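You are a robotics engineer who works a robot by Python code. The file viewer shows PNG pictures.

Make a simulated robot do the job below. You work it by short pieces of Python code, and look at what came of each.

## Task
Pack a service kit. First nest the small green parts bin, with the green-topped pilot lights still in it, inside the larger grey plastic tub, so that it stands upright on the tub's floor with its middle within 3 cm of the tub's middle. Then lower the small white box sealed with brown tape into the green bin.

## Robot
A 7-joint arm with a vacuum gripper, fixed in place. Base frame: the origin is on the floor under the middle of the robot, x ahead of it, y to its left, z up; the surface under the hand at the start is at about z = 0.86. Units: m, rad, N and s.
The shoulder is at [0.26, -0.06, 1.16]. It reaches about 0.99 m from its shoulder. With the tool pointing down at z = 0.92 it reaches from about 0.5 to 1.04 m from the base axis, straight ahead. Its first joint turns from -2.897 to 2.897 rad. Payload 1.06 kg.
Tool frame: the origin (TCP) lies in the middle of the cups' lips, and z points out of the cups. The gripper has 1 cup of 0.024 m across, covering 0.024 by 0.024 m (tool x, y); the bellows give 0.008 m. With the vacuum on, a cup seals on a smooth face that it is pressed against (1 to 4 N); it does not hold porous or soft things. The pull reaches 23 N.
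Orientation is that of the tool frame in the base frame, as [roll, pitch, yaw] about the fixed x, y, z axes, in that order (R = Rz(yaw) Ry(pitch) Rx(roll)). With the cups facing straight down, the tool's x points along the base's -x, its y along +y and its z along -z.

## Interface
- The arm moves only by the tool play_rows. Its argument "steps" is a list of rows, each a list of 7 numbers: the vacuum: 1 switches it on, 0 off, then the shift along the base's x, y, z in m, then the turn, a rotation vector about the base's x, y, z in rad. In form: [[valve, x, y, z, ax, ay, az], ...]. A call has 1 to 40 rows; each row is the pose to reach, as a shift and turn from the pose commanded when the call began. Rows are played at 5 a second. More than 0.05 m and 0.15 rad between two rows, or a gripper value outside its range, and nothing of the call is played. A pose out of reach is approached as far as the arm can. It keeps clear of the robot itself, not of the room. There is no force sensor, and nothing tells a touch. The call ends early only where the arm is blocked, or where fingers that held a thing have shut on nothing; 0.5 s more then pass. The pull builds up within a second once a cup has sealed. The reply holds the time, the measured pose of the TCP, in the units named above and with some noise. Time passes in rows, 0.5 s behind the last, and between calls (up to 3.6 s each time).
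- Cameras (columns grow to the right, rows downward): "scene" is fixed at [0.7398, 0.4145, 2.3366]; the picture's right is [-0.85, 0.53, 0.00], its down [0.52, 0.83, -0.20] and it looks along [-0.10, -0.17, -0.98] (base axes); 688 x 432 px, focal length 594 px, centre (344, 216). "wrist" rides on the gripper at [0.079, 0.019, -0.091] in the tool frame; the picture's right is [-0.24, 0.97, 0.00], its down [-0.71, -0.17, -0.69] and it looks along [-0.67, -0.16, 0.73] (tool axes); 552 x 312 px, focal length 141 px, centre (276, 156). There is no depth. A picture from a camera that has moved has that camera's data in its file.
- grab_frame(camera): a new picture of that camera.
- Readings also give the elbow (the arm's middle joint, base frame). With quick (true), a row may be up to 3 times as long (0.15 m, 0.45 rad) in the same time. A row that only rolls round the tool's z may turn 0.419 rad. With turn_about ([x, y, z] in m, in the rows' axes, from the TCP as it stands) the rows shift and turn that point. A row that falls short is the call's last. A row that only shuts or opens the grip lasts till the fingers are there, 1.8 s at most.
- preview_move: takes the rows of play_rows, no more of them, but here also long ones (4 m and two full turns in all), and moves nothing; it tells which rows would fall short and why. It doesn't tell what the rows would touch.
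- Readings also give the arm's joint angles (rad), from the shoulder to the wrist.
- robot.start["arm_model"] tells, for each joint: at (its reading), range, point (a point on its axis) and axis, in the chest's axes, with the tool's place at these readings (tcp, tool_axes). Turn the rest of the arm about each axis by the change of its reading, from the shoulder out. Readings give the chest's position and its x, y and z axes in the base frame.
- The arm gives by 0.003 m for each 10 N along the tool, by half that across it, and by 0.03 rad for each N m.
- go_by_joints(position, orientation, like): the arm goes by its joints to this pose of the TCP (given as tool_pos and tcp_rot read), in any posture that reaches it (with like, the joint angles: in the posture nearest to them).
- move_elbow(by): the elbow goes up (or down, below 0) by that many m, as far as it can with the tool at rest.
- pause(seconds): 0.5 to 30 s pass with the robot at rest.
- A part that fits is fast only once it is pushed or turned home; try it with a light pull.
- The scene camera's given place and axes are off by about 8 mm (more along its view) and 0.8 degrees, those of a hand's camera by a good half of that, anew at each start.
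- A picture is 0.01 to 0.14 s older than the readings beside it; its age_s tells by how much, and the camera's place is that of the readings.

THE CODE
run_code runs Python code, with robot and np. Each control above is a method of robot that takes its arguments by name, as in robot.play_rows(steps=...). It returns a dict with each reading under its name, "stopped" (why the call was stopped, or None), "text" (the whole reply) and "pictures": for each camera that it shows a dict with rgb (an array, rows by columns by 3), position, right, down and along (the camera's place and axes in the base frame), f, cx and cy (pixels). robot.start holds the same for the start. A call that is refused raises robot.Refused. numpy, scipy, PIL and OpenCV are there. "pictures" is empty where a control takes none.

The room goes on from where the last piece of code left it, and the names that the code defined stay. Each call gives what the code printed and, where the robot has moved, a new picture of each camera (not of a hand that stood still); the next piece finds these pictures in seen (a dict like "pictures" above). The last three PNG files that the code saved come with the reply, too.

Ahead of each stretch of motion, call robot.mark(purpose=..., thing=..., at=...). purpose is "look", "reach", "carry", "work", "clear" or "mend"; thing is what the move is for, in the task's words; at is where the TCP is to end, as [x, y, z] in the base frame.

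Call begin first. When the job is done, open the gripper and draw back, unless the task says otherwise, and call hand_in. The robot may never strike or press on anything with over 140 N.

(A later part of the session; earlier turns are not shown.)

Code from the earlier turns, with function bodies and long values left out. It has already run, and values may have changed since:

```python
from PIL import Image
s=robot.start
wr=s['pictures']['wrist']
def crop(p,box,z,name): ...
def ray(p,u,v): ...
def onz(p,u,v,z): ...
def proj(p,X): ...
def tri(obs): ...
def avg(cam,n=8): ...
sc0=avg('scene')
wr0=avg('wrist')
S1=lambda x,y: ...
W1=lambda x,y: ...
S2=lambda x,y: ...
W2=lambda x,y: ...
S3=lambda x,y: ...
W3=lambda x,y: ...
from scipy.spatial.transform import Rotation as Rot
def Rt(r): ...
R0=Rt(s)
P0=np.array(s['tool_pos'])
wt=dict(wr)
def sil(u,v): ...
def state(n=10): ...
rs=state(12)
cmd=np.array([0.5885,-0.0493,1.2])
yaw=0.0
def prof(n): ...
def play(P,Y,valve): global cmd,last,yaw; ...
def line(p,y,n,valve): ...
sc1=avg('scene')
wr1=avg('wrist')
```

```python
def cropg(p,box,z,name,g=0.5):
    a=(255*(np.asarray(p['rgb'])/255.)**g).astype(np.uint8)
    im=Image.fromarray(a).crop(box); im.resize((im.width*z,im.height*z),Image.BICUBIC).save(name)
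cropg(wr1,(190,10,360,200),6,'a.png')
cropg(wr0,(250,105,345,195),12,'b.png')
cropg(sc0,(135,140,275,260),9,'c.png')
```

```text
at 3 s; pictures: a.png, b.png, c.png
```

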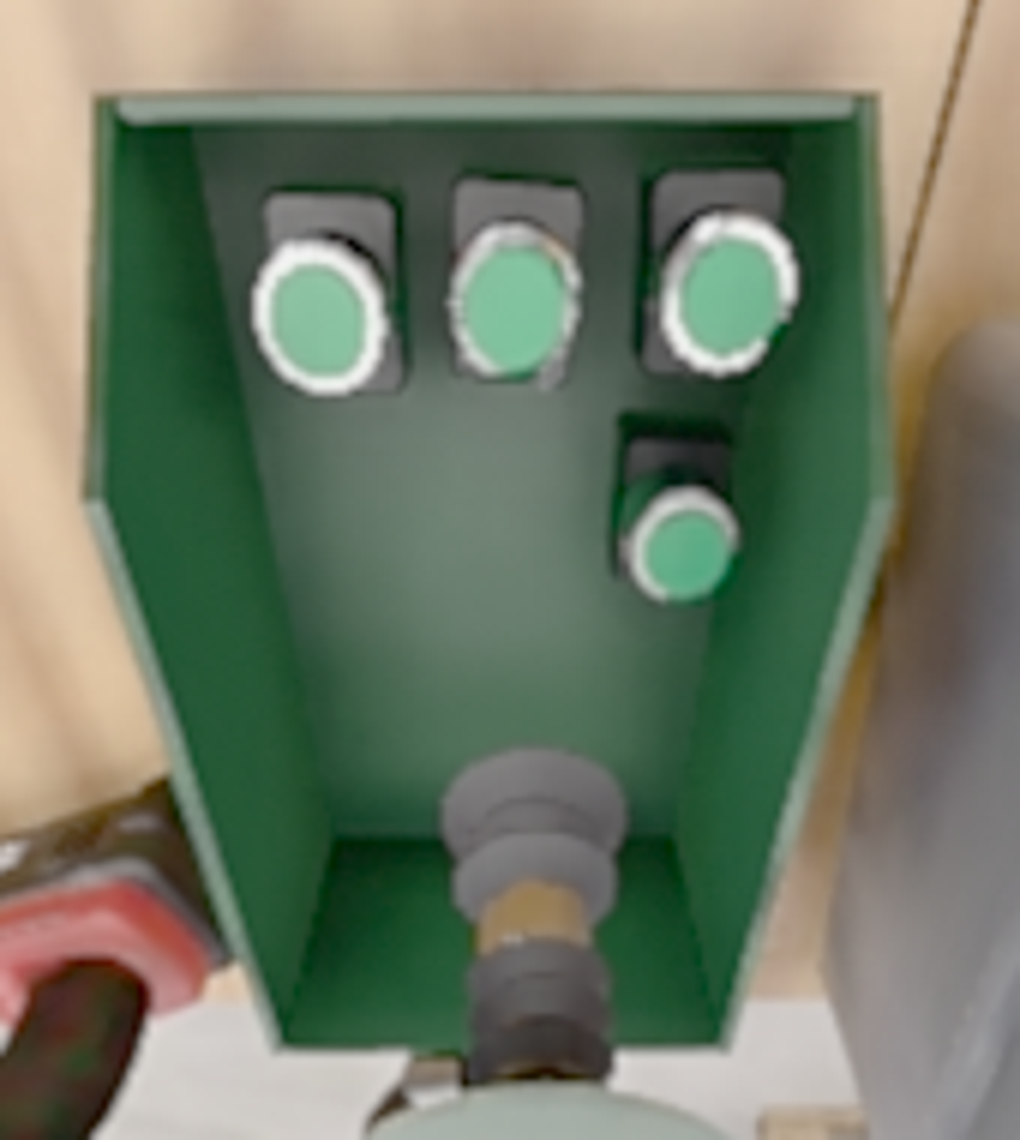

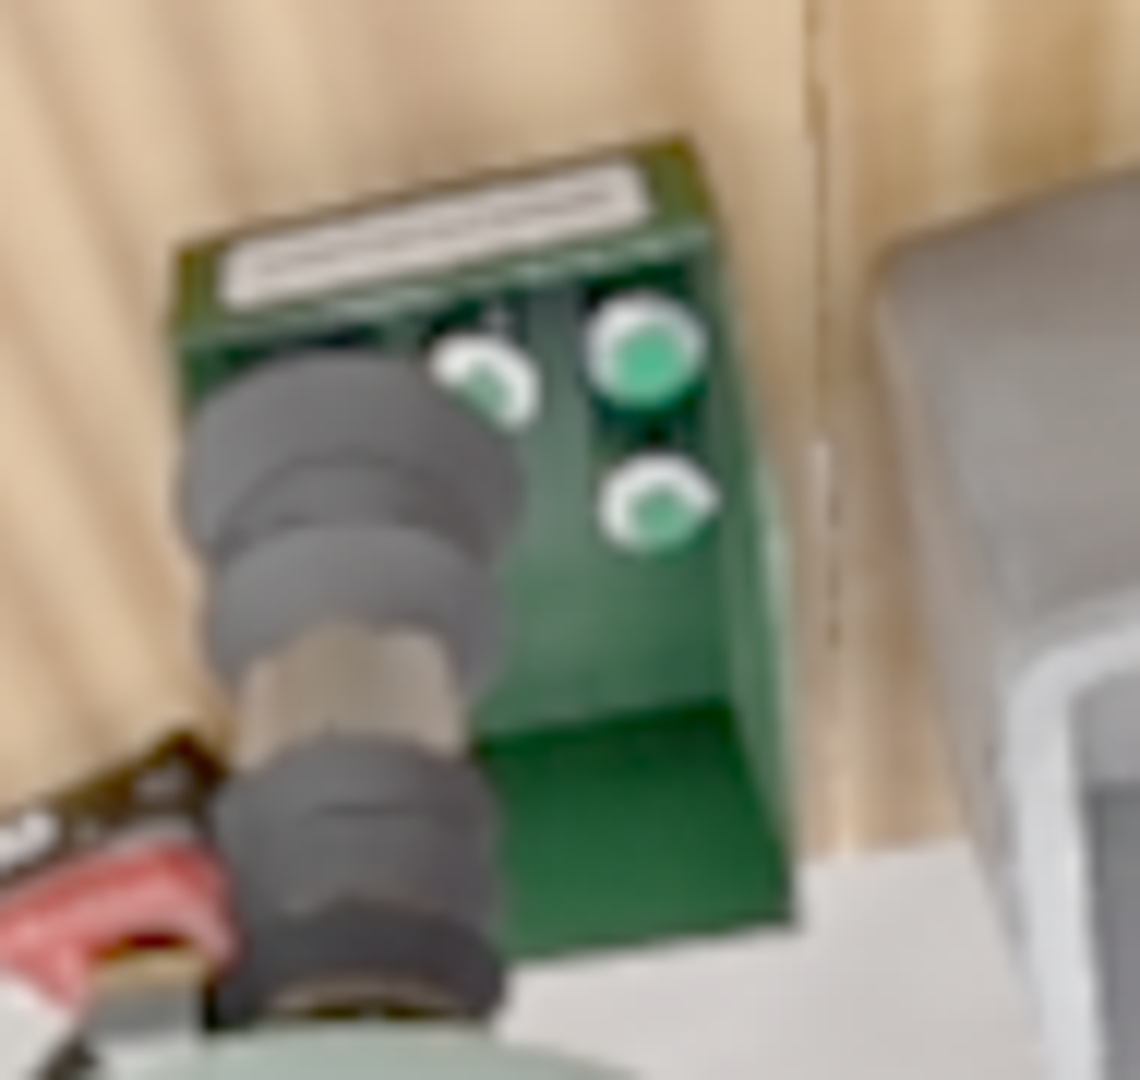

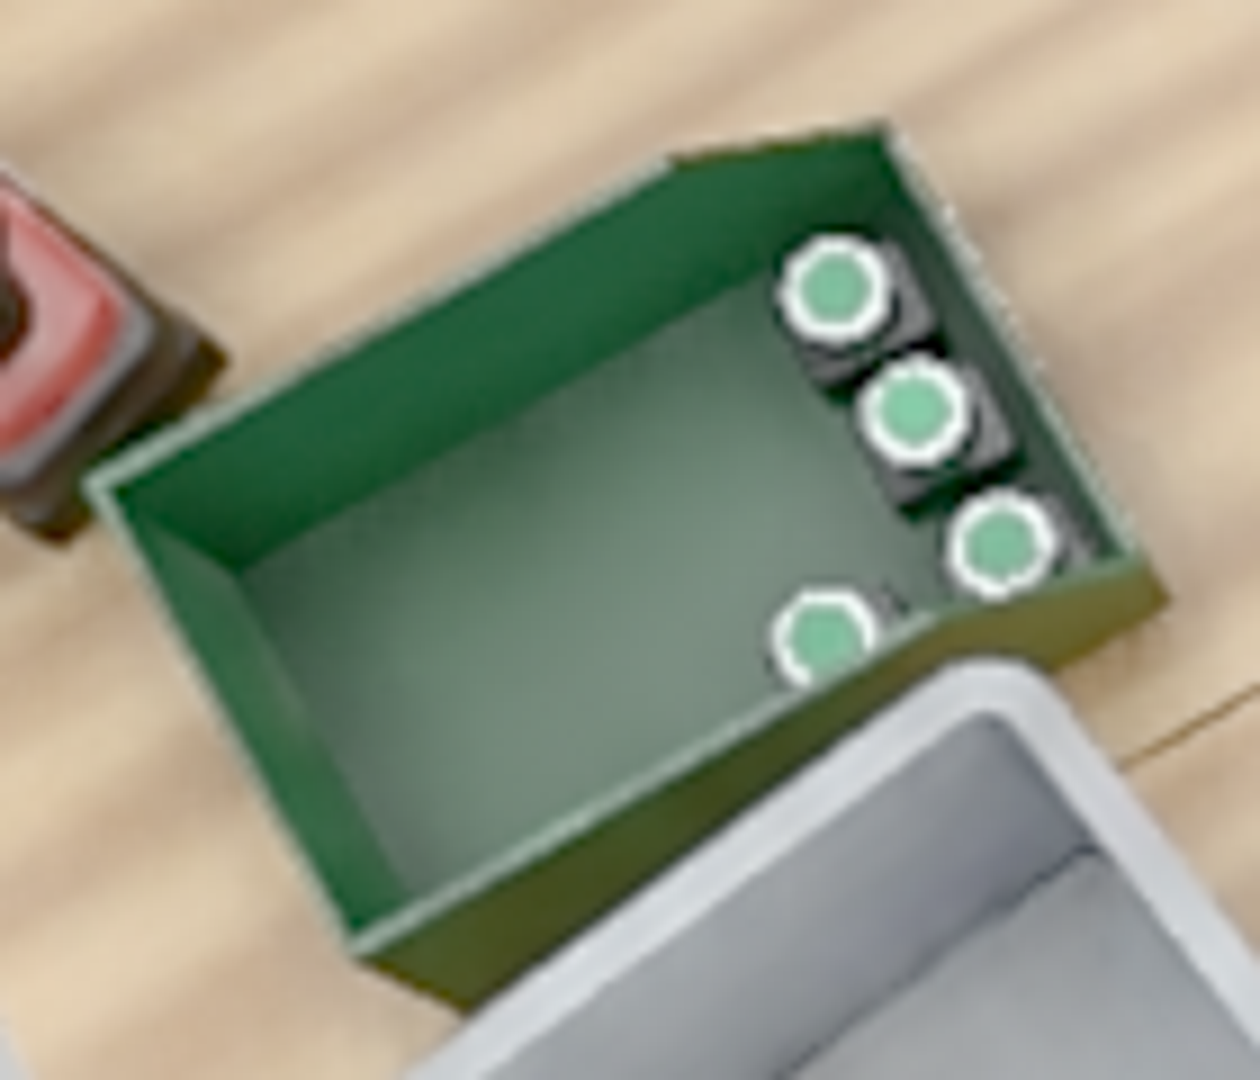

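```python
from scipy.optimize import least_squares
def adj(p,e):
    M=np.array([p['right'],p['down'],p['along']]).T
    U,_,Vt=np.linalg.svd(M);M=U@Vt
    q=dict(p);q['position']=p['position']+M@e[:3]
    M2=M@Rot.from_rotvec(e[3:6]).as_matrix()
    q['right'],q['down'],q['along']=M2.T;return q
al=np.array([-0.079,-0.019,0]);al/=np.linalg.norm(al);el=np.arcsin(0.7285)
wtool=dict(position=np.array([.079,.019,-.091]),along=al*np.cos(el)+np.array([0,0,np.sin(el)]),down=al*np.sin(el)-np.array([0,0,np.cos(el)]),f=141.1,cx=276,cy=156)
wtool['right']=np.cross(wtool['down'],wtool['along'])
A=lambda x,y:('w1',190+x/6,10+y/6);B=lambda x,y:('w0',250+x/12,105+y/12);C=lambda x,y:('s',135+x/9,140+y/9)
s1=lambda x,y:('s',130+x/5,200+y/5);w01=lambda x,y:('w0',310+x/6,70+y/6);w13=lambda x,y:('w1',x/3,y/3);w03=lambda x,y:('w0',x/3,y/3);s2=lambda x,y:('s',x/2,y/2)
OBS={'l1':[A(320,317),C(834,289)],'l2':[A(515,303),C(914,410)],'l3':[A(728,294),B(646,352),C(1001,544)],'l4':[A(683,546),B(656,505),C(824,640)],
'FRT':[A(275,1052),C(80,482)],'FLT':[A(731,1051),B(800,926),C(353,958)],
'NRT':[A(96,93),C(888,120)],'NLT':[A(879,91),B(716,222),C(1140,555)],
'SR':[A(85,497),C(668,158)],'SL':[A(893,497)],
'NLB':[B(690,134),C(1172,600)],'NRB':[B(175,246)],
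'FRF':[A(333,838),C(236,570)],'FLF':[A(673,838),B(728,703)],
'tNR':[s1(575,95),w01(175,552),w13(1310,370)],'tNL':[s1(1083,765),w01(1378,277)],'tFR':[s1(75,468),w01(198,835),w13(1058,718)],'tFL':[w01(940,712)],
'fFL':[s1(640,1108),w01(685,497),w13(1402,487)],'fFR':[s1(207,492)],'fNR':[s1(632,172)],
'roll':[s2(767,530),w03(1386,38)],'cap':[s2(672,228),w03(787,35)],'cap2':[('s',315.8,81),w03(587,82)]}
free=['l1','l2','l3','l4','roll','cap','cap2']
init=dict(l1=[.776,-.087,.918],l2=[.776,-.042,.918],l3=[.776,0,.918],l4=[.83,0,.918],roll=[.575,.32,.91],cap=[.487,-.04,1],cap2=[.5,-.16,.93])
frames={'w0':wr0,'w1':wr1}
def model(x):
    bx,by,ba,L,W,z0,H,h,sl,tx,ty,ta,TA,TB,zr,fa,fb=x[:17]
    def b(u,v,z): return np.array([bx+u*np.cos(ba)-v*np.sin(ba),by+u*np.sin(ba)+v*np.cos(ba),z0+z])
    def t(u,v,z): return np.array([tx+u*np.cos(ta)-v*np.sin(ta),ty+u*np.sin(ta)+v*np.cos(ta),z])
    w=.003
    D=dict(FRT=b(L/2,-W/2,H),FLT=b(L/2,W/2,H),NRT=b(-L/2,-W/2,h),NLT=b(-L/2,W/2,h),SR=b(-L/2+sl,-W/2,H),SL=b(-L/2+sl,W/2,H),NLB=b(-L/2,W/2,0),NRB=b(-L/2,-W/2,0),FRF=b(L/2-w,-W/2+w,w),FLF=b(L/2-w,W/2-w,w),
      tNR=t(-TA/2,-TB/2,zr),tNL=t(-TA/2,TB/2,zr),tFR=t(TA/2,-TB/2,zr),tFL=t(TA/2,TB/2,zr),fFL=t(fa/2,fb/2,z0+.004),fFR=t(fa/2,-fb/2,z0+.004),fNR=t(-fa/2,-fb/2,z0+.004))
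    for i,k in enumerate(free): D[k]=x[17+3*i:20+3*i]
    return D
def cams(x):
    o=17+3*len(free);es=x[o:o+6];ew=x[o+6:o+12]
    c={'s':adj(sc0,es)}
    for i,k in enumerate(frames): c[k]=adj(frames[k],ew+x[o+12+6*i:o+18+6*i])
    return c,es,ew,x[o+12:]
th=np.linspace(0,2*np.pi,180)
def res(x):
    D=model(x);c,es,ew,ef=cams(x);r=[]
    for k,ob in OBS.items():
        sg=1.0 if k[0] in 'tfc' or k=='roll' else .4
        for n,u,v in ob: r+=list((proj(c[n],D[k])-[u,v])/sg)
    r+=list(es/[.006,.006,.012,.01,.01,.01])+list(ew/[.004,.004,.006,.006,.006,.006])+list(ef/np.tile([.0007]*3+[.002]*3,len(frames)))
    r+=[(D[k][2]-D['l3'][2])/.0003 for k in('l1','l2','l4')]
    q=adj(wtool,ew)
    uv=np.array([proj(q,[.012*np.cos(a),.012*np.sin(a),0]) for a in th])
    r+=[((uv[:,0].min()+uv[:,0].max())/2-(190+535/6))/.3,(uv[:,1].min()-(10+748/6))/1.5]
    def sl(u,v):
        o,d=ray(q,u/3,v/3); t=-(o[:2]@d[:2])/(d[:2]@d[:2]); return np.hypot(*(o+t*d)[:2])
    rr=np.array([sl(*uv) for uv in[(730,625),(955,625),(712,750),(982,750),(693,850),(1003,845),(683,930),(1020,900)]])
    r+=list((rr-rr.mean())/.0004)
    return np.array(r)
x0=np.r_[[.857,-.045,0,.22,.14,.86,.11,.055,.05,.911,.274,.1,.27,.375,1.036,.26,.36],np.concatenate([init[k] for k in free]),np.zeros(12+6*len(frames))]
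sol=least_squares(res,x0,x_scale=.01,loss='soft_l1');x=sol.x
sd=np.sqrt(np.diag(np.linalg.inv(sol.jac.T@sol.jac)))
for n,a,b in zip('bx,by,ba,L,W,z0,H,h,sl,tx,ty,ta,TA,TB,zr,fa,fb'.split(','),x,sd): print(n,round(a,4),round(b,4))
D=model(x);c,es,ew,ef=cams(x);print(es,ew,ef,sol.cost)
for k,ob in OBS.items(): print(k,D[k],[(n,np.round(proj(c[n],D[k])-[u,v],1)) for n,u,v in ob])
SC=c['s']
for uv in [(670,758),(615,805),(728,708),(300,495),(480,360),(390,415)]:
    print(uv,onz(SC,110+uv[0]/6,70+uv[1]/6,1.238))
for uv in [(410,1075),(600,935),(930,675),(990,657)]: print('rim outer',onz(SC,*C(*uv)[1:],x[14]))
for uv in [(1100,565),(1230,350),(1060,640)]: print('rim outer w',onz(c['w1'],uv[0]/3,uv[1]/3,x[14]))
```

```text
bx 0.8698 0.0037
by -0.0575 0.001
ba -0.0012 0.0054
L 0.2275 0.0016
W 0.1474 0.0011
z0 0.8668 0.0053
H 0.1058 0.0013
h 0.0488 0.0017
sl 0.0539 0.0006
tx 0.9187 0.0037
ty 0.2654 0.0023
ta 0.1195 0.0061
TA 0.2686 0.0024
TB 0.3726 0.0024
zr 1.0422 0.0048
fa 0.2628 0.0034
fb 0.3642 0.0037
[ 0.0013 -0.003  -0.005   0.0043 -0.0153 -0.0074] [-0.003   0.0041  0.0015 -0.004   0.0036  0.0013] [ 0.0004 -0.0001  0.      0.0004  0.001  -0.0002 -0.0003  0.     -0.0001
 -0.0006 -0.0001  0.0006] 22.29454617627372
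l1 [ 0.7915 -0.0945  0.9179] [('w1', array([-0.1,  0. ])), ('s', array([0.1, 0.1]))]
l2 [ 0.7891 -0.0526  0.9179] [('w1', array([-0.1,  0. ])), ('s', array([0.2, 0.1]))]
l3 [ 0.7876 -0.0072  0.9179] [('w1', array([0.1, 0. ])), ('w0', array([-0.2, -0.1])), ('s', array([-0. ,  0.1]))]
l4 [ 0.8416 -0.0095  0.9178] [('w1', array([0.1, 0.2])), ('w0', array([-0.1, -0.1])), ('s', array([ 0.1, -0.2]))]
FRT [ 0.9834 -0.1314  0.9726] [('w1', array([-0.2,  0.1])), ('s', array([1.4, 0.1]))]
FLT [0.9836 0.016  0.9726] [('w1', array([-0.3,  0. ])), ('w0', array([0.4, 0.6])), ('s', array([-0.1, -0.5]))]
NRT [ 0.7559 -0.1311  0.9156] [('w1', array([ 0.1, -0.1])), ('s', array([-0.4,  0. ]))]
NLT [0.7561 0.0163 0.9156] [('w1', array([ 0., -0.])), ('w0', array([0.5, 0.3])), ('s', array([0.4, 0.5]))]
SR [ 0.8099 -0.1312  0.9726] [('w1', array([0.2, 0.1])), ('s', array([-0.1, -0.3]))]
SL [0.81   0.0162 0.9726] [('w1', array([-0.3, -0.3]))]
NLB [0.7561 0.0163 0.8668] [('w0', array([ 0. , -0.1])), ('s', array([-0.3, -0.2]))]
NRB [ 0.7559 -0.1311  0.8668] [('w0', array([-0.1, -0.2]))]
FRF [ 0.9804 -0.1284  0.8698] [('w1', array([-0.3,  0. ])), ('s', array([-0.6,  0.3]))]
FLF [0.9806 0.013  0.8698] [('w1', array([ 0.6, -0.1])), ('w0', array([ 0.6, -0.7]))]
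tNR [0.8076 0.0644 1.0422] [('s', array([-0.6, -0. ])), ('w0', array([0.3, 0.8])), ('w1', array([ 0.2, -0.3]))]
tNL [0.7632 0.4344 1.0422] [('s', array([0.4, 0.4])), ('w0', array([-0.6, -0. ]))]
tFR [1.0743 0.0965 1.0422] [('s', array([ 0.3, -0.2])), ('w0', array([ 0.5, -0.5])), ('w1', array([-2.6,  0.7]))]
tFL [1.0299 0.4664 1.0422] [('w0', array([0. , 0.4]))]
fFL [1.0275 0.4619 0.8708] [('s', array([ 0.2, -0.4])), ('w0', array([-0.1, -0.2])), ('w1', array([0.6, 0. ]))]
fFR [1.0709 0.1003 0.8708] [('s', array([-0.5,  0.8]))]
fNR [0.8099 0.069  0.8708] [('s', array([ 0.1, -0. ]))]
roll [0.5825 0.3051 0.9228] [('s', array([ 0.4, -0.1])), ('w0', array([-0. ,  0.2]))]
cap [ 0.5003 -0.0484  1.022 ] [('s', array([ 0.1, -0. ])), ('w0', array([-0. ,  0.1]))]
cap2 [ 0.4888 -0.1673  0.968 ] [('s', array([0.2, 0.2])), ('w0', array([-0.2,  0.1]))]
(670, 758) [0.8126 0.0557 1.238 ]
(615, 805) [0.8351 0.06   1.238 ]
(728, 708) [0.7888 0.0509 1.238 ]
(300, 495) [ 0.8732 -0.0843  1.238 ]
(480, 360) [ 0.8012 -0.0944  1.238 ]
(390, 415) [ 0.8353 -0.0932  1.238 ]
rim outer [0.973  0.0705 1.0422]
rim outer [0.9164 0.0642 1.0422]
rim outer [0.8147 0.0495 1.0422]
rim outer [0.7996 0.0533 1.0422]
rim outer w [0.8907 0.0497 1.0422]
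rim outer w [0.8024 0.0415 1.0422]
rim outer w [0.9537 0.0581 1.0422]
at 3 s; pictures: none, as the robot has not moved
```

```python
Rc=Rot.from_rotvec([0,0,yaw])
def ori(y,tx=0,ty=0): return Rot.from_rotvec([tx,ty,0])*Rot.from_rotvec([0,0,y])
def mkrows(P,Rs,valve):
    V=np.broadcast_to(valve,(len(P),))
    return [[int(v),*map(float,np.array(p)-cmd),*map(float,(r*Rc.inv()).as_rotvec())] for p,r,v in zip(P,Rs,V)]
def play(P,Rs,valve):
    global cmd,Rc,last
    last=robot.play_rows(steps=mkrows(P,Rs,valve))
    cmd=np.array(P[-1],float);Rc=Rs[-1];print(last['text'],'\nstopped',last['stopped'],'cmd',cmd)
    return last
def line(p,R,n,valve):
    a=prof(n);rv=(R*Rc.inv()).as_rotvec()
    return play([cmd+(np.array(p)-cmd)*k for k in a],[Rot.from_rotvec(rv*k)*Rc for k in a],valve)
robot.mark(purpose='reach',thing='small green parts bin',at=[0.85,-0.057,0.862])
r2=line([0.85,-0.057,0.90],ori(.236,.05),7,0)
sc2=avg('scene'); wr2=avg('wrist')
print({k:v for k,v in wr2.items() if k!='rgb'})
cropg(wr2,(0,0,552,312),3,'a.png',.6)
cropg(wr2,(190,80,370,260),6,'b.png')
crop(sc2,(130,110,310,270),7,'c.png')
```

```text
t: 4.9
tool_pos: [0.8494, -0.0549, 0.9001]
tcp_rot: [3.094, 0.014, -2.91]
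joint angles: [-0.044, 0.895, 0.093, 1.665, -0.042, 0.574, -0.098]
elbow: [0.6066, -0.0383, 1.3826]
joints allow a turn about the tool's z of: [3.84, -3.665]
chest position: [0.2614, 0.0007, 1.1594]
chest axes: [[1.0, 0.0, -0.0013], [0.0, 1.0, 0.0002], [0.0013, -0.0002, 1.0]] 
stopped None cmd [ 0.85  -0.057  0.9  ]
{'position': array([ 0.7684, -0.059 ,  0.9908]), 'right': array([0.0034, 0.9986, 0.0512]), 'down': array([ 0.7266, -0.0376,  0.686 ]), 'along': array([ 0.687 ,  0.0349, -0.7258]), 'f': 141.1, 'cx': 276.0, 'cy': 156.0, 'age_s': 0.034}
at 5 s; pictures: scene, wrist, a.png, b.png, c.png
```

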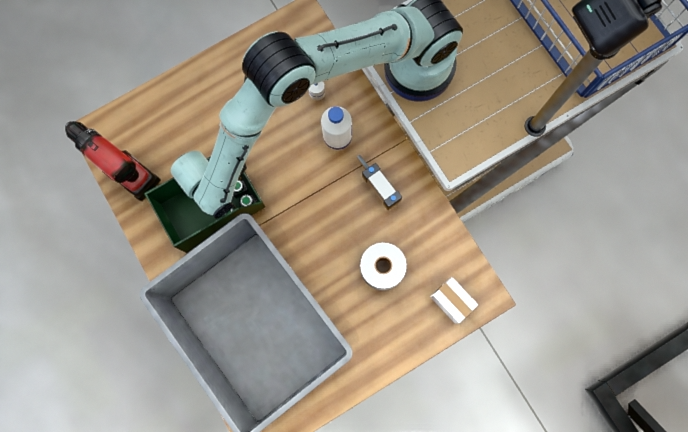

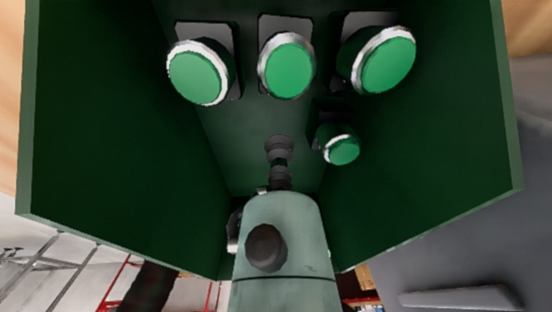

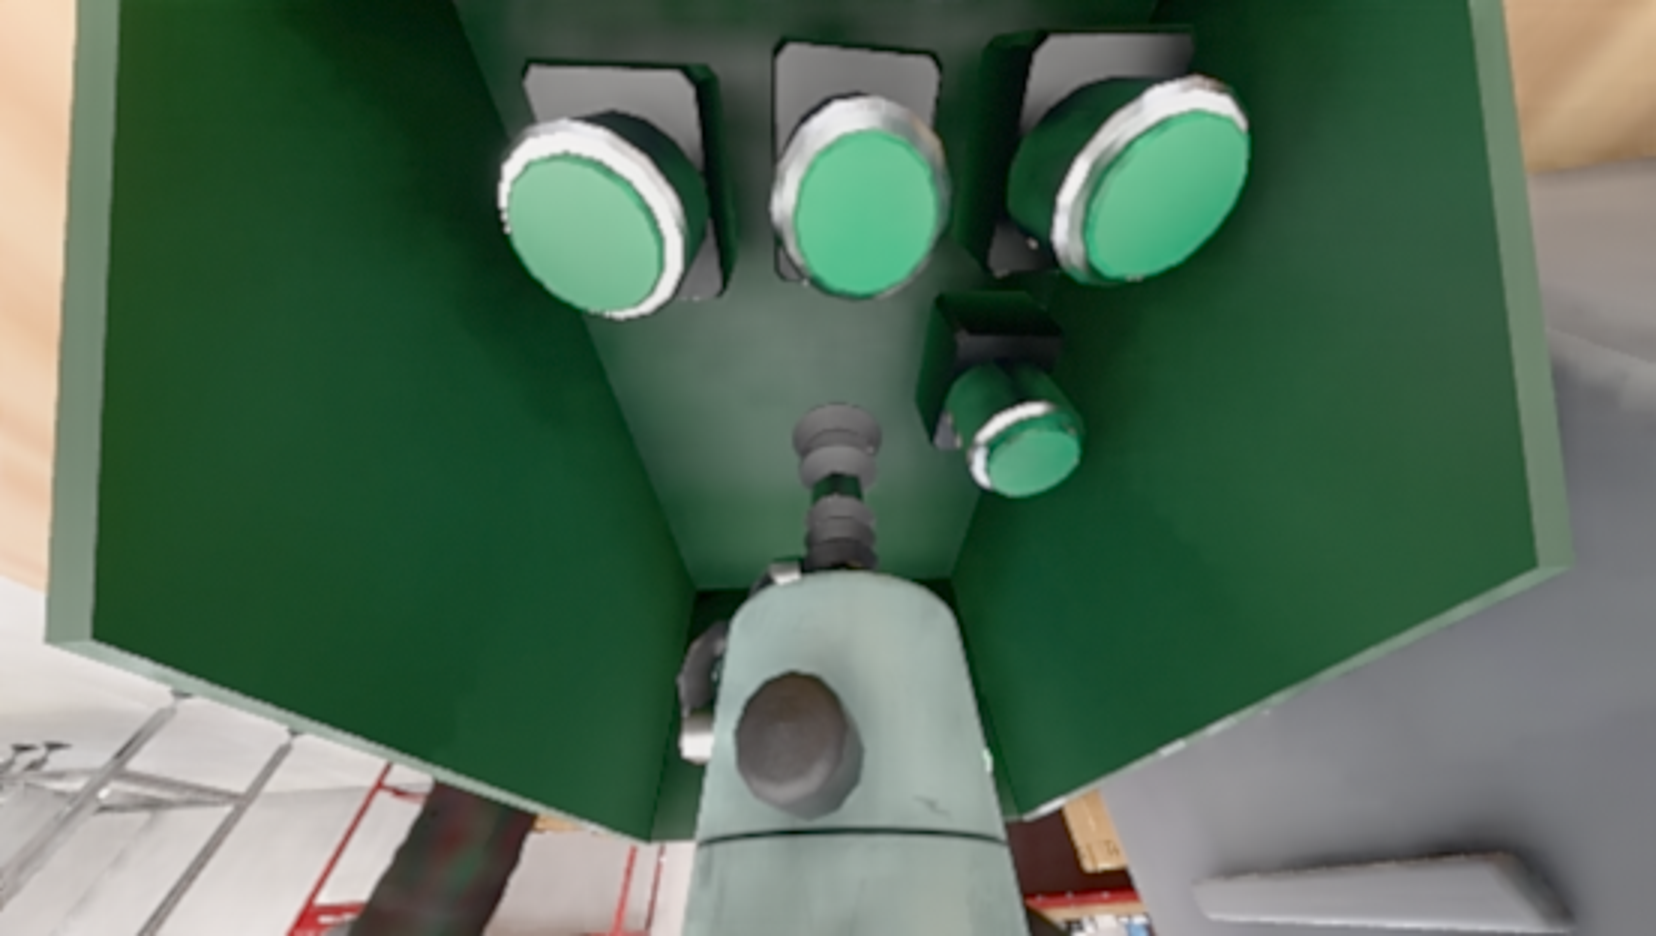

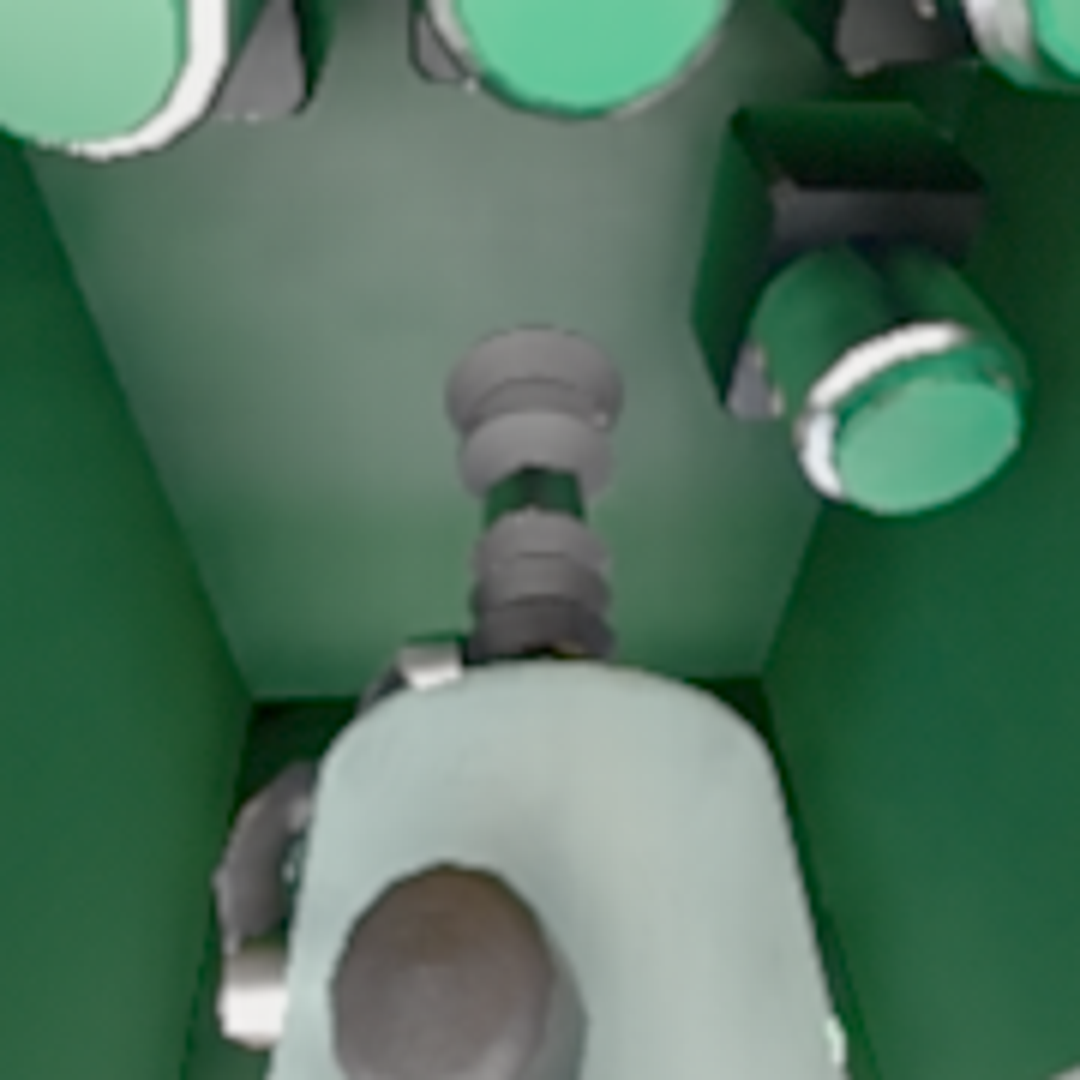

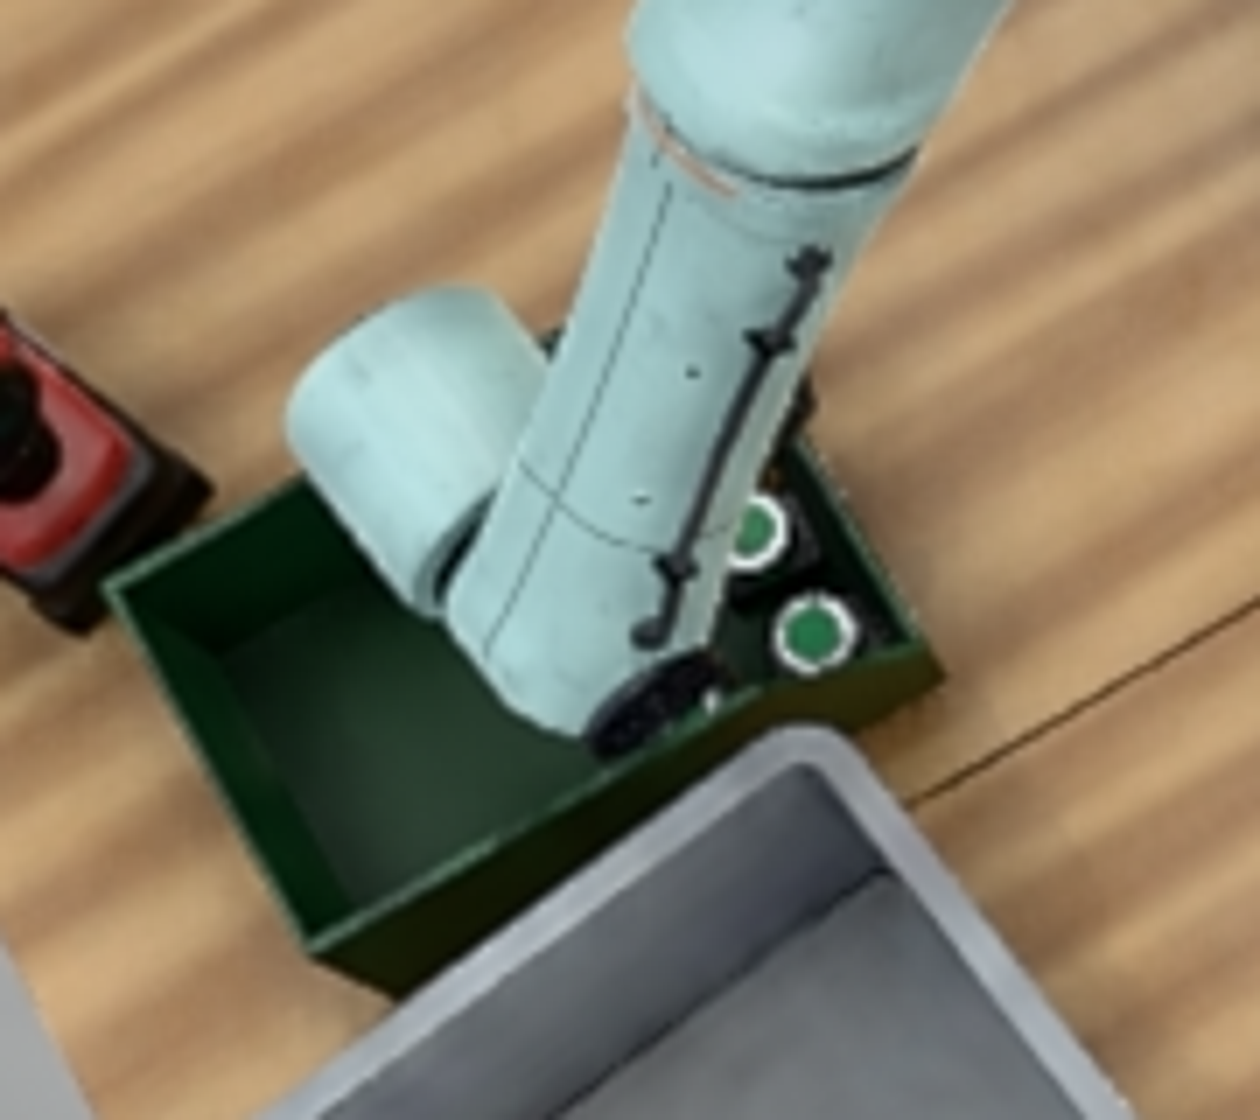

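```python
frames['w2']=wr2
w23=lambda x,y:('w2',x/3,y/3)
OBS['SR'].append(w23(46,641));OBS['SL'].append(w23(1575,566))
OBS['FRF'].append(('w2',190+252/6,80+702/6));OBS['FLF'].append(('w2',190+762/6,80+677/6))
x0=np.r_[x,np.zeros(6)]
sol=least_squares(res,x0,x_scale=.01,loss='soft_l1');x=sol.x
sd=np.sqrt(np.diag(np.linalg.inv(sol.jac.T@sol.jac)))
for n,a,b in zip('bx,by,ba,L,W,z0,H,h,sl,tx,ty,ta,TA,TB,zr,fa,fb'.split(','),x,sd): print(n,round(a,4),round(b,4))
D=model(x);c,es,ew,ef=cams(x);print(es,ew,ef,sol.cost)
for k in['SR','SL','FRF','FLF','l4']: print(k,D[k],[(n,np.round(proj(c[n],D[k])-[u,v],1)) for n,u,v in OBS[k]])
SC=c['s']
for uv in [(650,705),(595,752),(712,658)]:
    print(uv,onz(SC,130+uv[0]/7,110+uv[1]/7,1.103))
for uv in [(410,1075),(600,935),(930,675),(990,657)]: print('rim outer',onz(SC,*C(*uv)[1:],x[14]))
q=adj(wtool,ew)
for z in(0,.002,.004):
    uv=np.array([proj(q,[.012*np.cos(a),.012*np.sin(a),z]) for a in th]);print(z,(uv[:,0].min()-190)*6,(uv[:,0].max()-190)*6,(uv[:,1].min()-80)*6,(uv[:,1].mean()-80)*6)
```

```text
bx 0.8701 0.0034
by -0.0577 0.0007
ba -0.0004 0.0051
L 0.2279 0.0012
W 0.1476 0.0008
z0 0.865 0.0047
H 0.107 0.001
h 0.05 0.0015
sl 0.054 0.0005
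tx 0.919 0.0034
ty 0.2657 0.0019
ta 0.12 0.0059
TA 0.269 0.0023
TB 0.3728 0.0022
zr 1.0414 0.0046
fa 0.2634 0.0032
fb 0.3651 0.0034
[ 0.0012 -0.003  -0.0066  0.0043 -0.015  -0.0082] [-0.003   0.0042  0.0017 -0.004   0.003   0.0002] [ 0.0003 -0.0001 -0.      0.0009  0.0012 -0.0001 -0.0003 -0.0001  0.0001
 -0.0002 -0.      0.0006  0.      0.0002 -0.0001 -0.0009 -0.0006 -0.0004] 23.6563388432064
SR [ 0.8101 -0.1315  0.972 ] [('w1', array([0.1, 0.1])), ('s', array([-0.1, -0.3])), ('w2', array([0., 0.]))]
SL [0.8102 0.0161 0.972 ] [('w1', array([-0.4, -0.2])), ('w2', array([ 0. , -0.1]))]
FRF [ 0.981  -0.1286  0.868 ] [('w1', array([-0.2, -0.2])), ('s', array([-0.5,  0.4])), ('w2', array([-0.3,  0.1]))]
FLF [0.9811 0.013  0.868 ] [('w1', array([ 0.5, -0.4])), ('w0', array([ 0.5, -0.8])), ('w2', array([-0. ,  0.2]))]
l4 [ 0.8419 -0.0096  0.9169] [('w1', array([0.1, 0.2])), ('w0', array([-0.1, -0.1])), ('s', array([ 0.1, -0.2]))]
(650, 705) [0.8351 0.0411 1.103 ]
(595, 752) [0.8566 0.0452 1.103 ]
(712, 658) [0.8117 0.038  1.103 ]
rim outer [0.9734 0.0706 1.0414]
rim outer [0.9168 0.0642 1.0414]
rim outer [0.8149 0.0493 1.0414]
rim outer [0.7998 0.0531 1.0414]
0 449.73876969970263 619.0670144092069 331.34498407904624 398.592217780295
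0.002 450.49933094240805 617.7993597085595 322.67432810208726 389.71047523455815
0.004 451.2419196626415 616.5617454712467 314.2226880790526 381.03845440075645
at 5 s; pictures: none, as the robot has not moved
```

```python
zs=[0.893,0.881,0.870,0.864,0.861,0.861]
r3=play([[0.85,-0.057,z] for z in zs],[Rc]*6,[0,0,0,1,1,1])
sc3=avg('scene'); wr3=avg('wrist')
print({k:v for k,v in wr3.items() if k!='rgb'})
cropg(wr3,(0,0,552,312),3,'a.png',.6)
cropg(wr3,(190,80,370,260),6,'b.png')
crop(sc3,(130,110,310,270),7,'c.png')
```

```text
t: 6.2
tool_pos: [0.8498, -0.0565, 0.8635]
tcp_rot: [3.096, 0.012, -2.91]
joint angles: [-0.045, 0.969, 0.086, 1.644, -0.049, 0.524, -0.096]
elbow: [0.6211, -0.0396, 1.3631]
joints allow a turn about the tool's z of: [3.84, -3.665]
chest position: [0.2607, 0.0009, 1.1597]
chest axes: [[1.0, 0.0, -0.0007], [0.0, 1.0, 0.0], [0.0007, 0.0, 1.0]] 
stopped None cmd [ 0.85  -0.057  0.861]
{'position': array([ 0.7678, -0.0602,  0.9544]), 'right': array([0.0045, 0.9989, 0.0475]), 'down': array([ 0.7281, -0.0358,  0.6845]), 'along': array([ 0.6854,  0.0316, -0.7274]), 'f': 141.1, 'cx': 276.0, 'cy': 156.0, 'age_s': 0.033}
at 6 s; pictures: scene, wrist, a.png, b.png, c.png
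```

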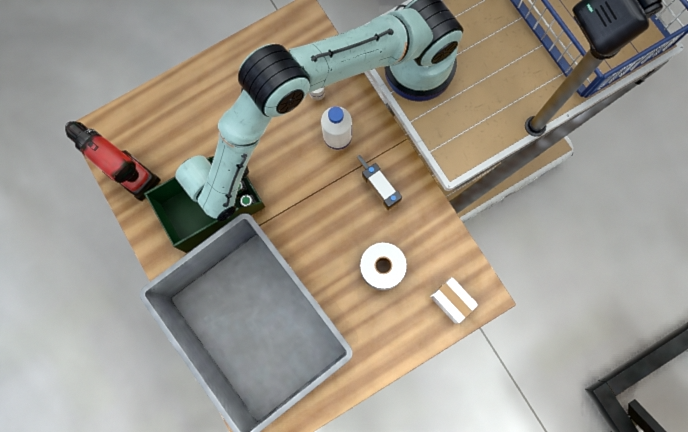

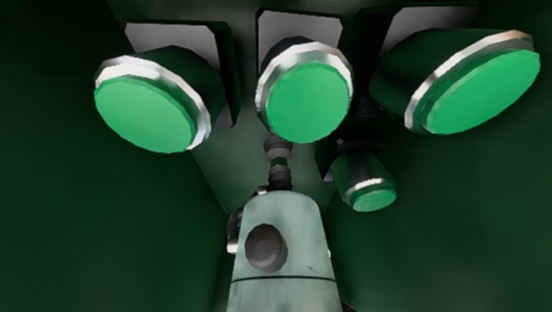

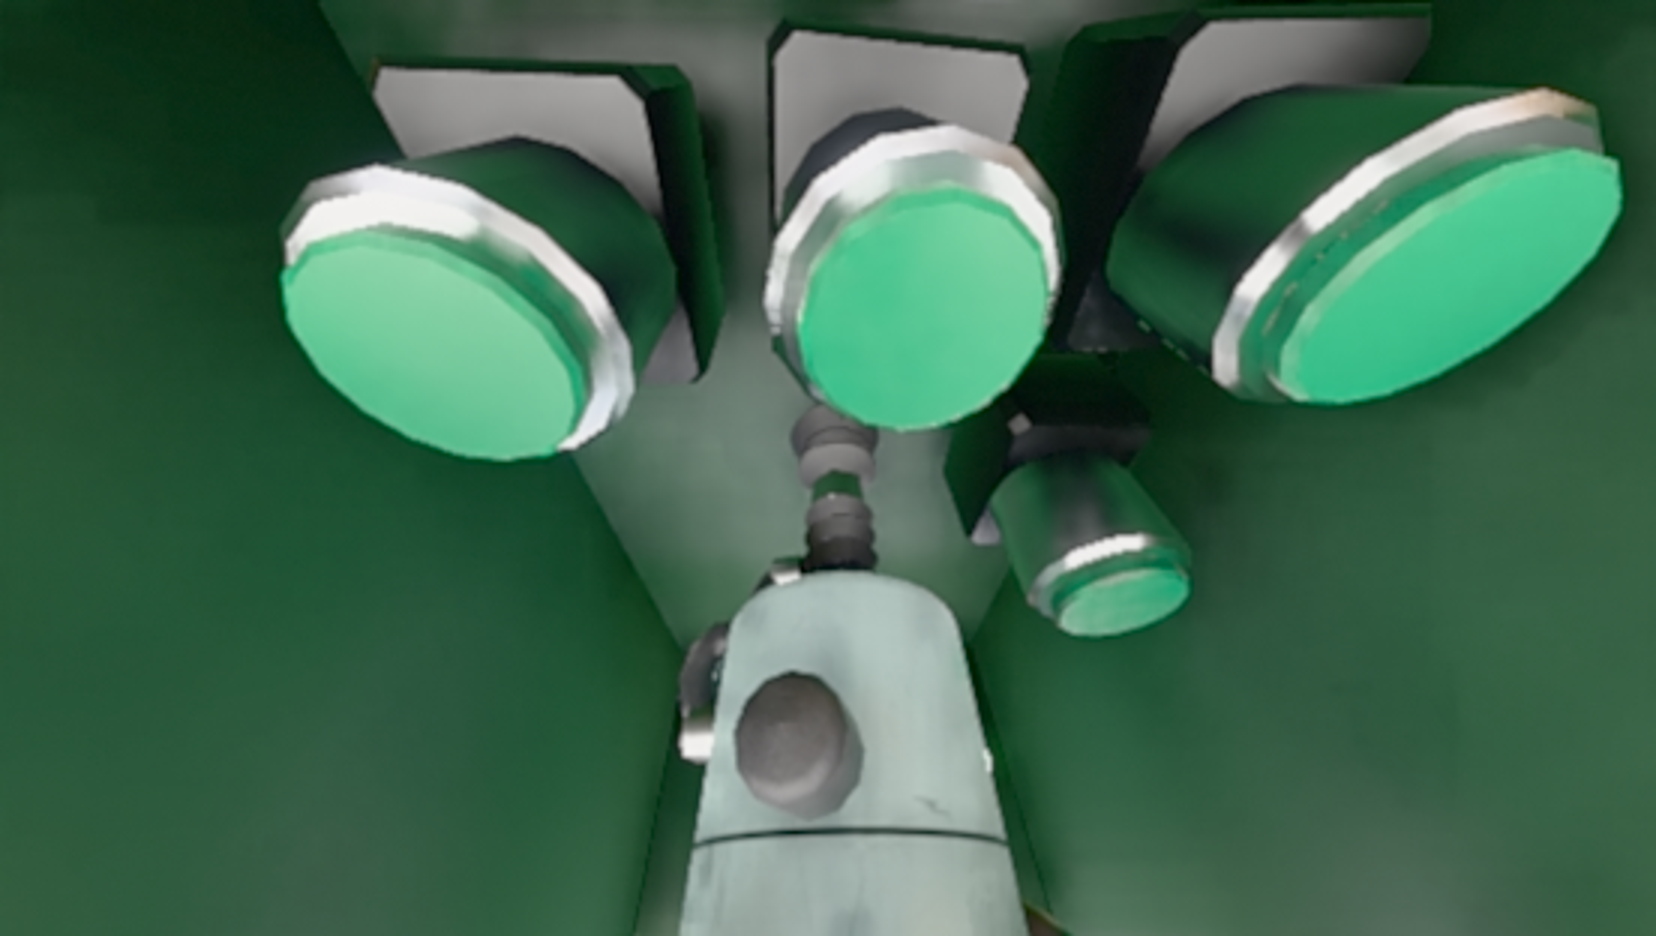

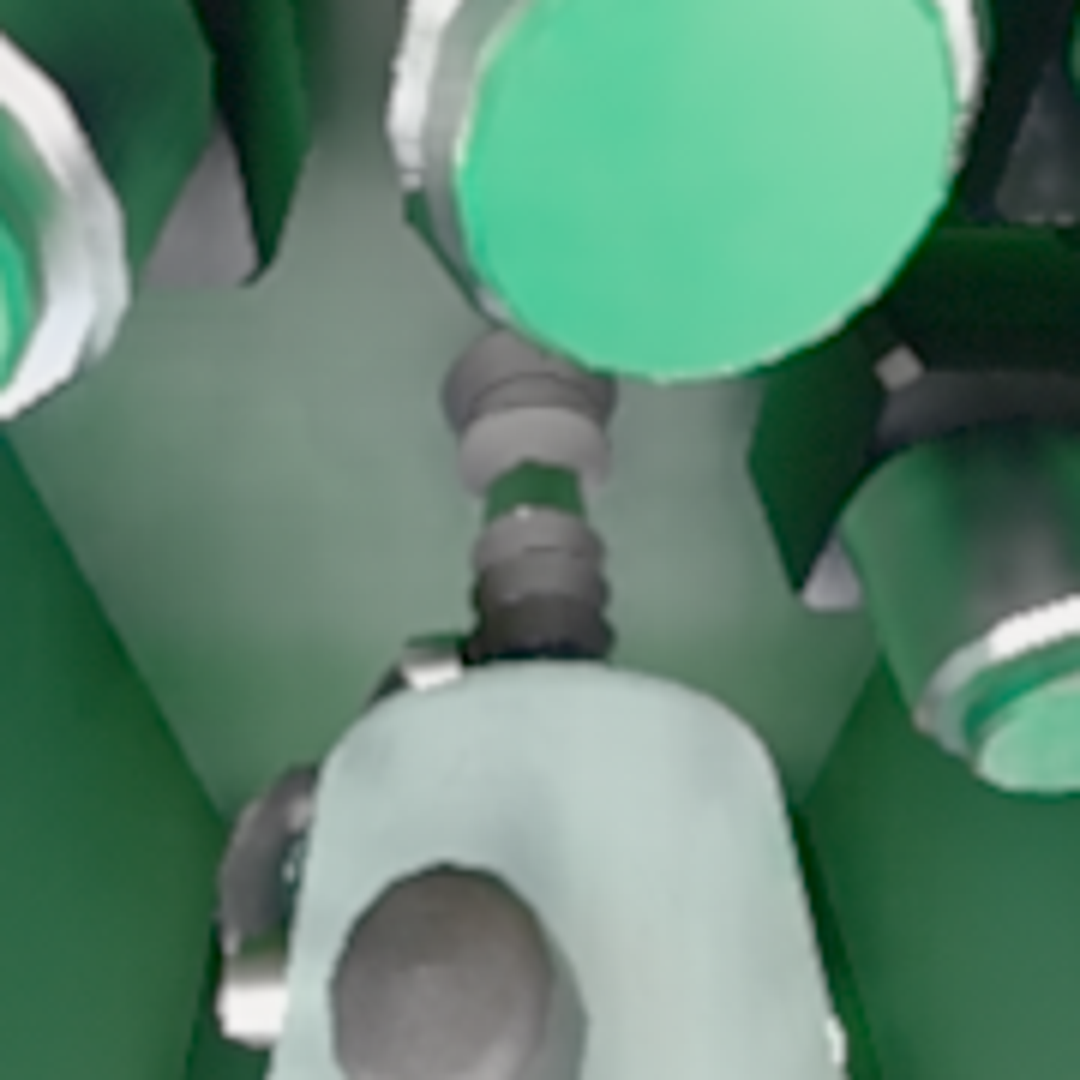

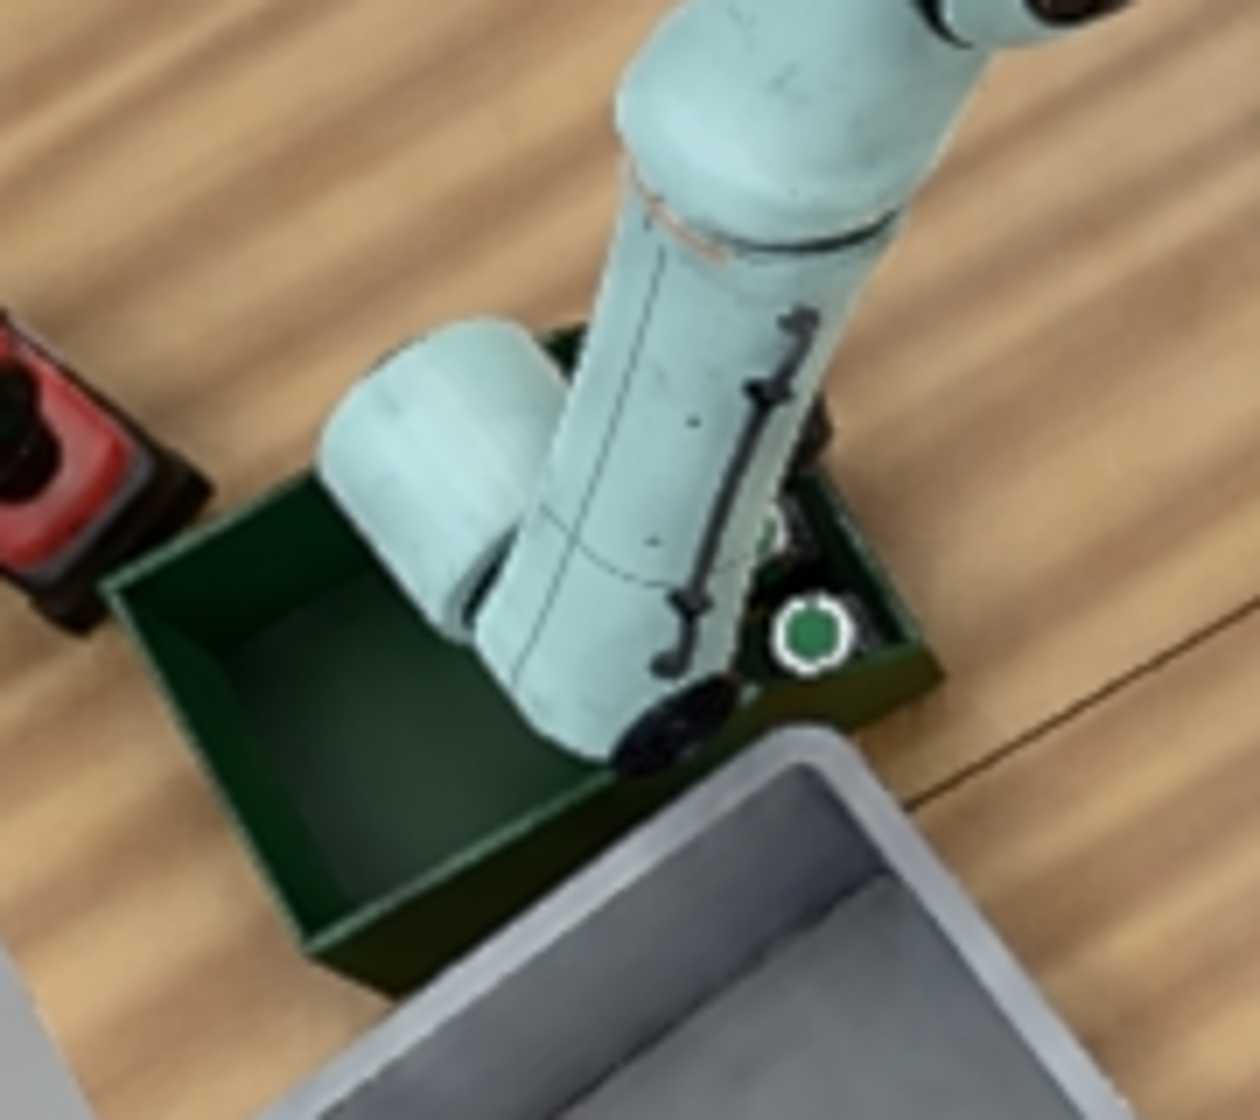

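```python
robot.mark(purpose='carry',thing='small green parts bin',at=[0.921,0.246,0.868])
r4=line([0.85,-0.059,0.905],Rc,5,1)
sc4=avg('scene'); wr4=avg('wrist')
print({k:v for k,v in wr4.items() if k!='rgb'})
cropg(wr4,(0,0,552,312),3,'a.png',.6)
crop(sc4,(130,110,310,270),7,'c.png')
```

```text
t: 7.6
tool_pos: [0.8499, -0.0573, 0.9055]
tcp_rot: [3.093, 0.013, -2.91]
joint angles: [-0.037, 0.888, 0.093, 1.665, -0.044, 0.583, -0.101]
elbow: [0.6042, -0.0438, 1.389]
joints allow a turn about the tool's z of: [3.84, -3.665]
chest position: [0.261, 0.0008, 1.1596]
chest axes: [[1.0, 0.0, -0.001], [0.0, 1.0, 0.0001], [0.001, -0.0001, 1.0]] 
stopped None cmd [ 0.85  -0.059  0.905]
{'position': array([ 0.7692, -0.0629,  0.9961]), 'right': array([0.0057, 0.9988, 0.0483]), 'down': array([ 0.7272, -0.0373,  0.6854]), 'along': array([ 0.6864,  0.0312, -0.7266]), 'f': 141.1, 'cx': 276.0, 'cy': 156.0, 'age_s': 0.031}
at 8 s; pictures: scene, wrist, a.png, c.png
```

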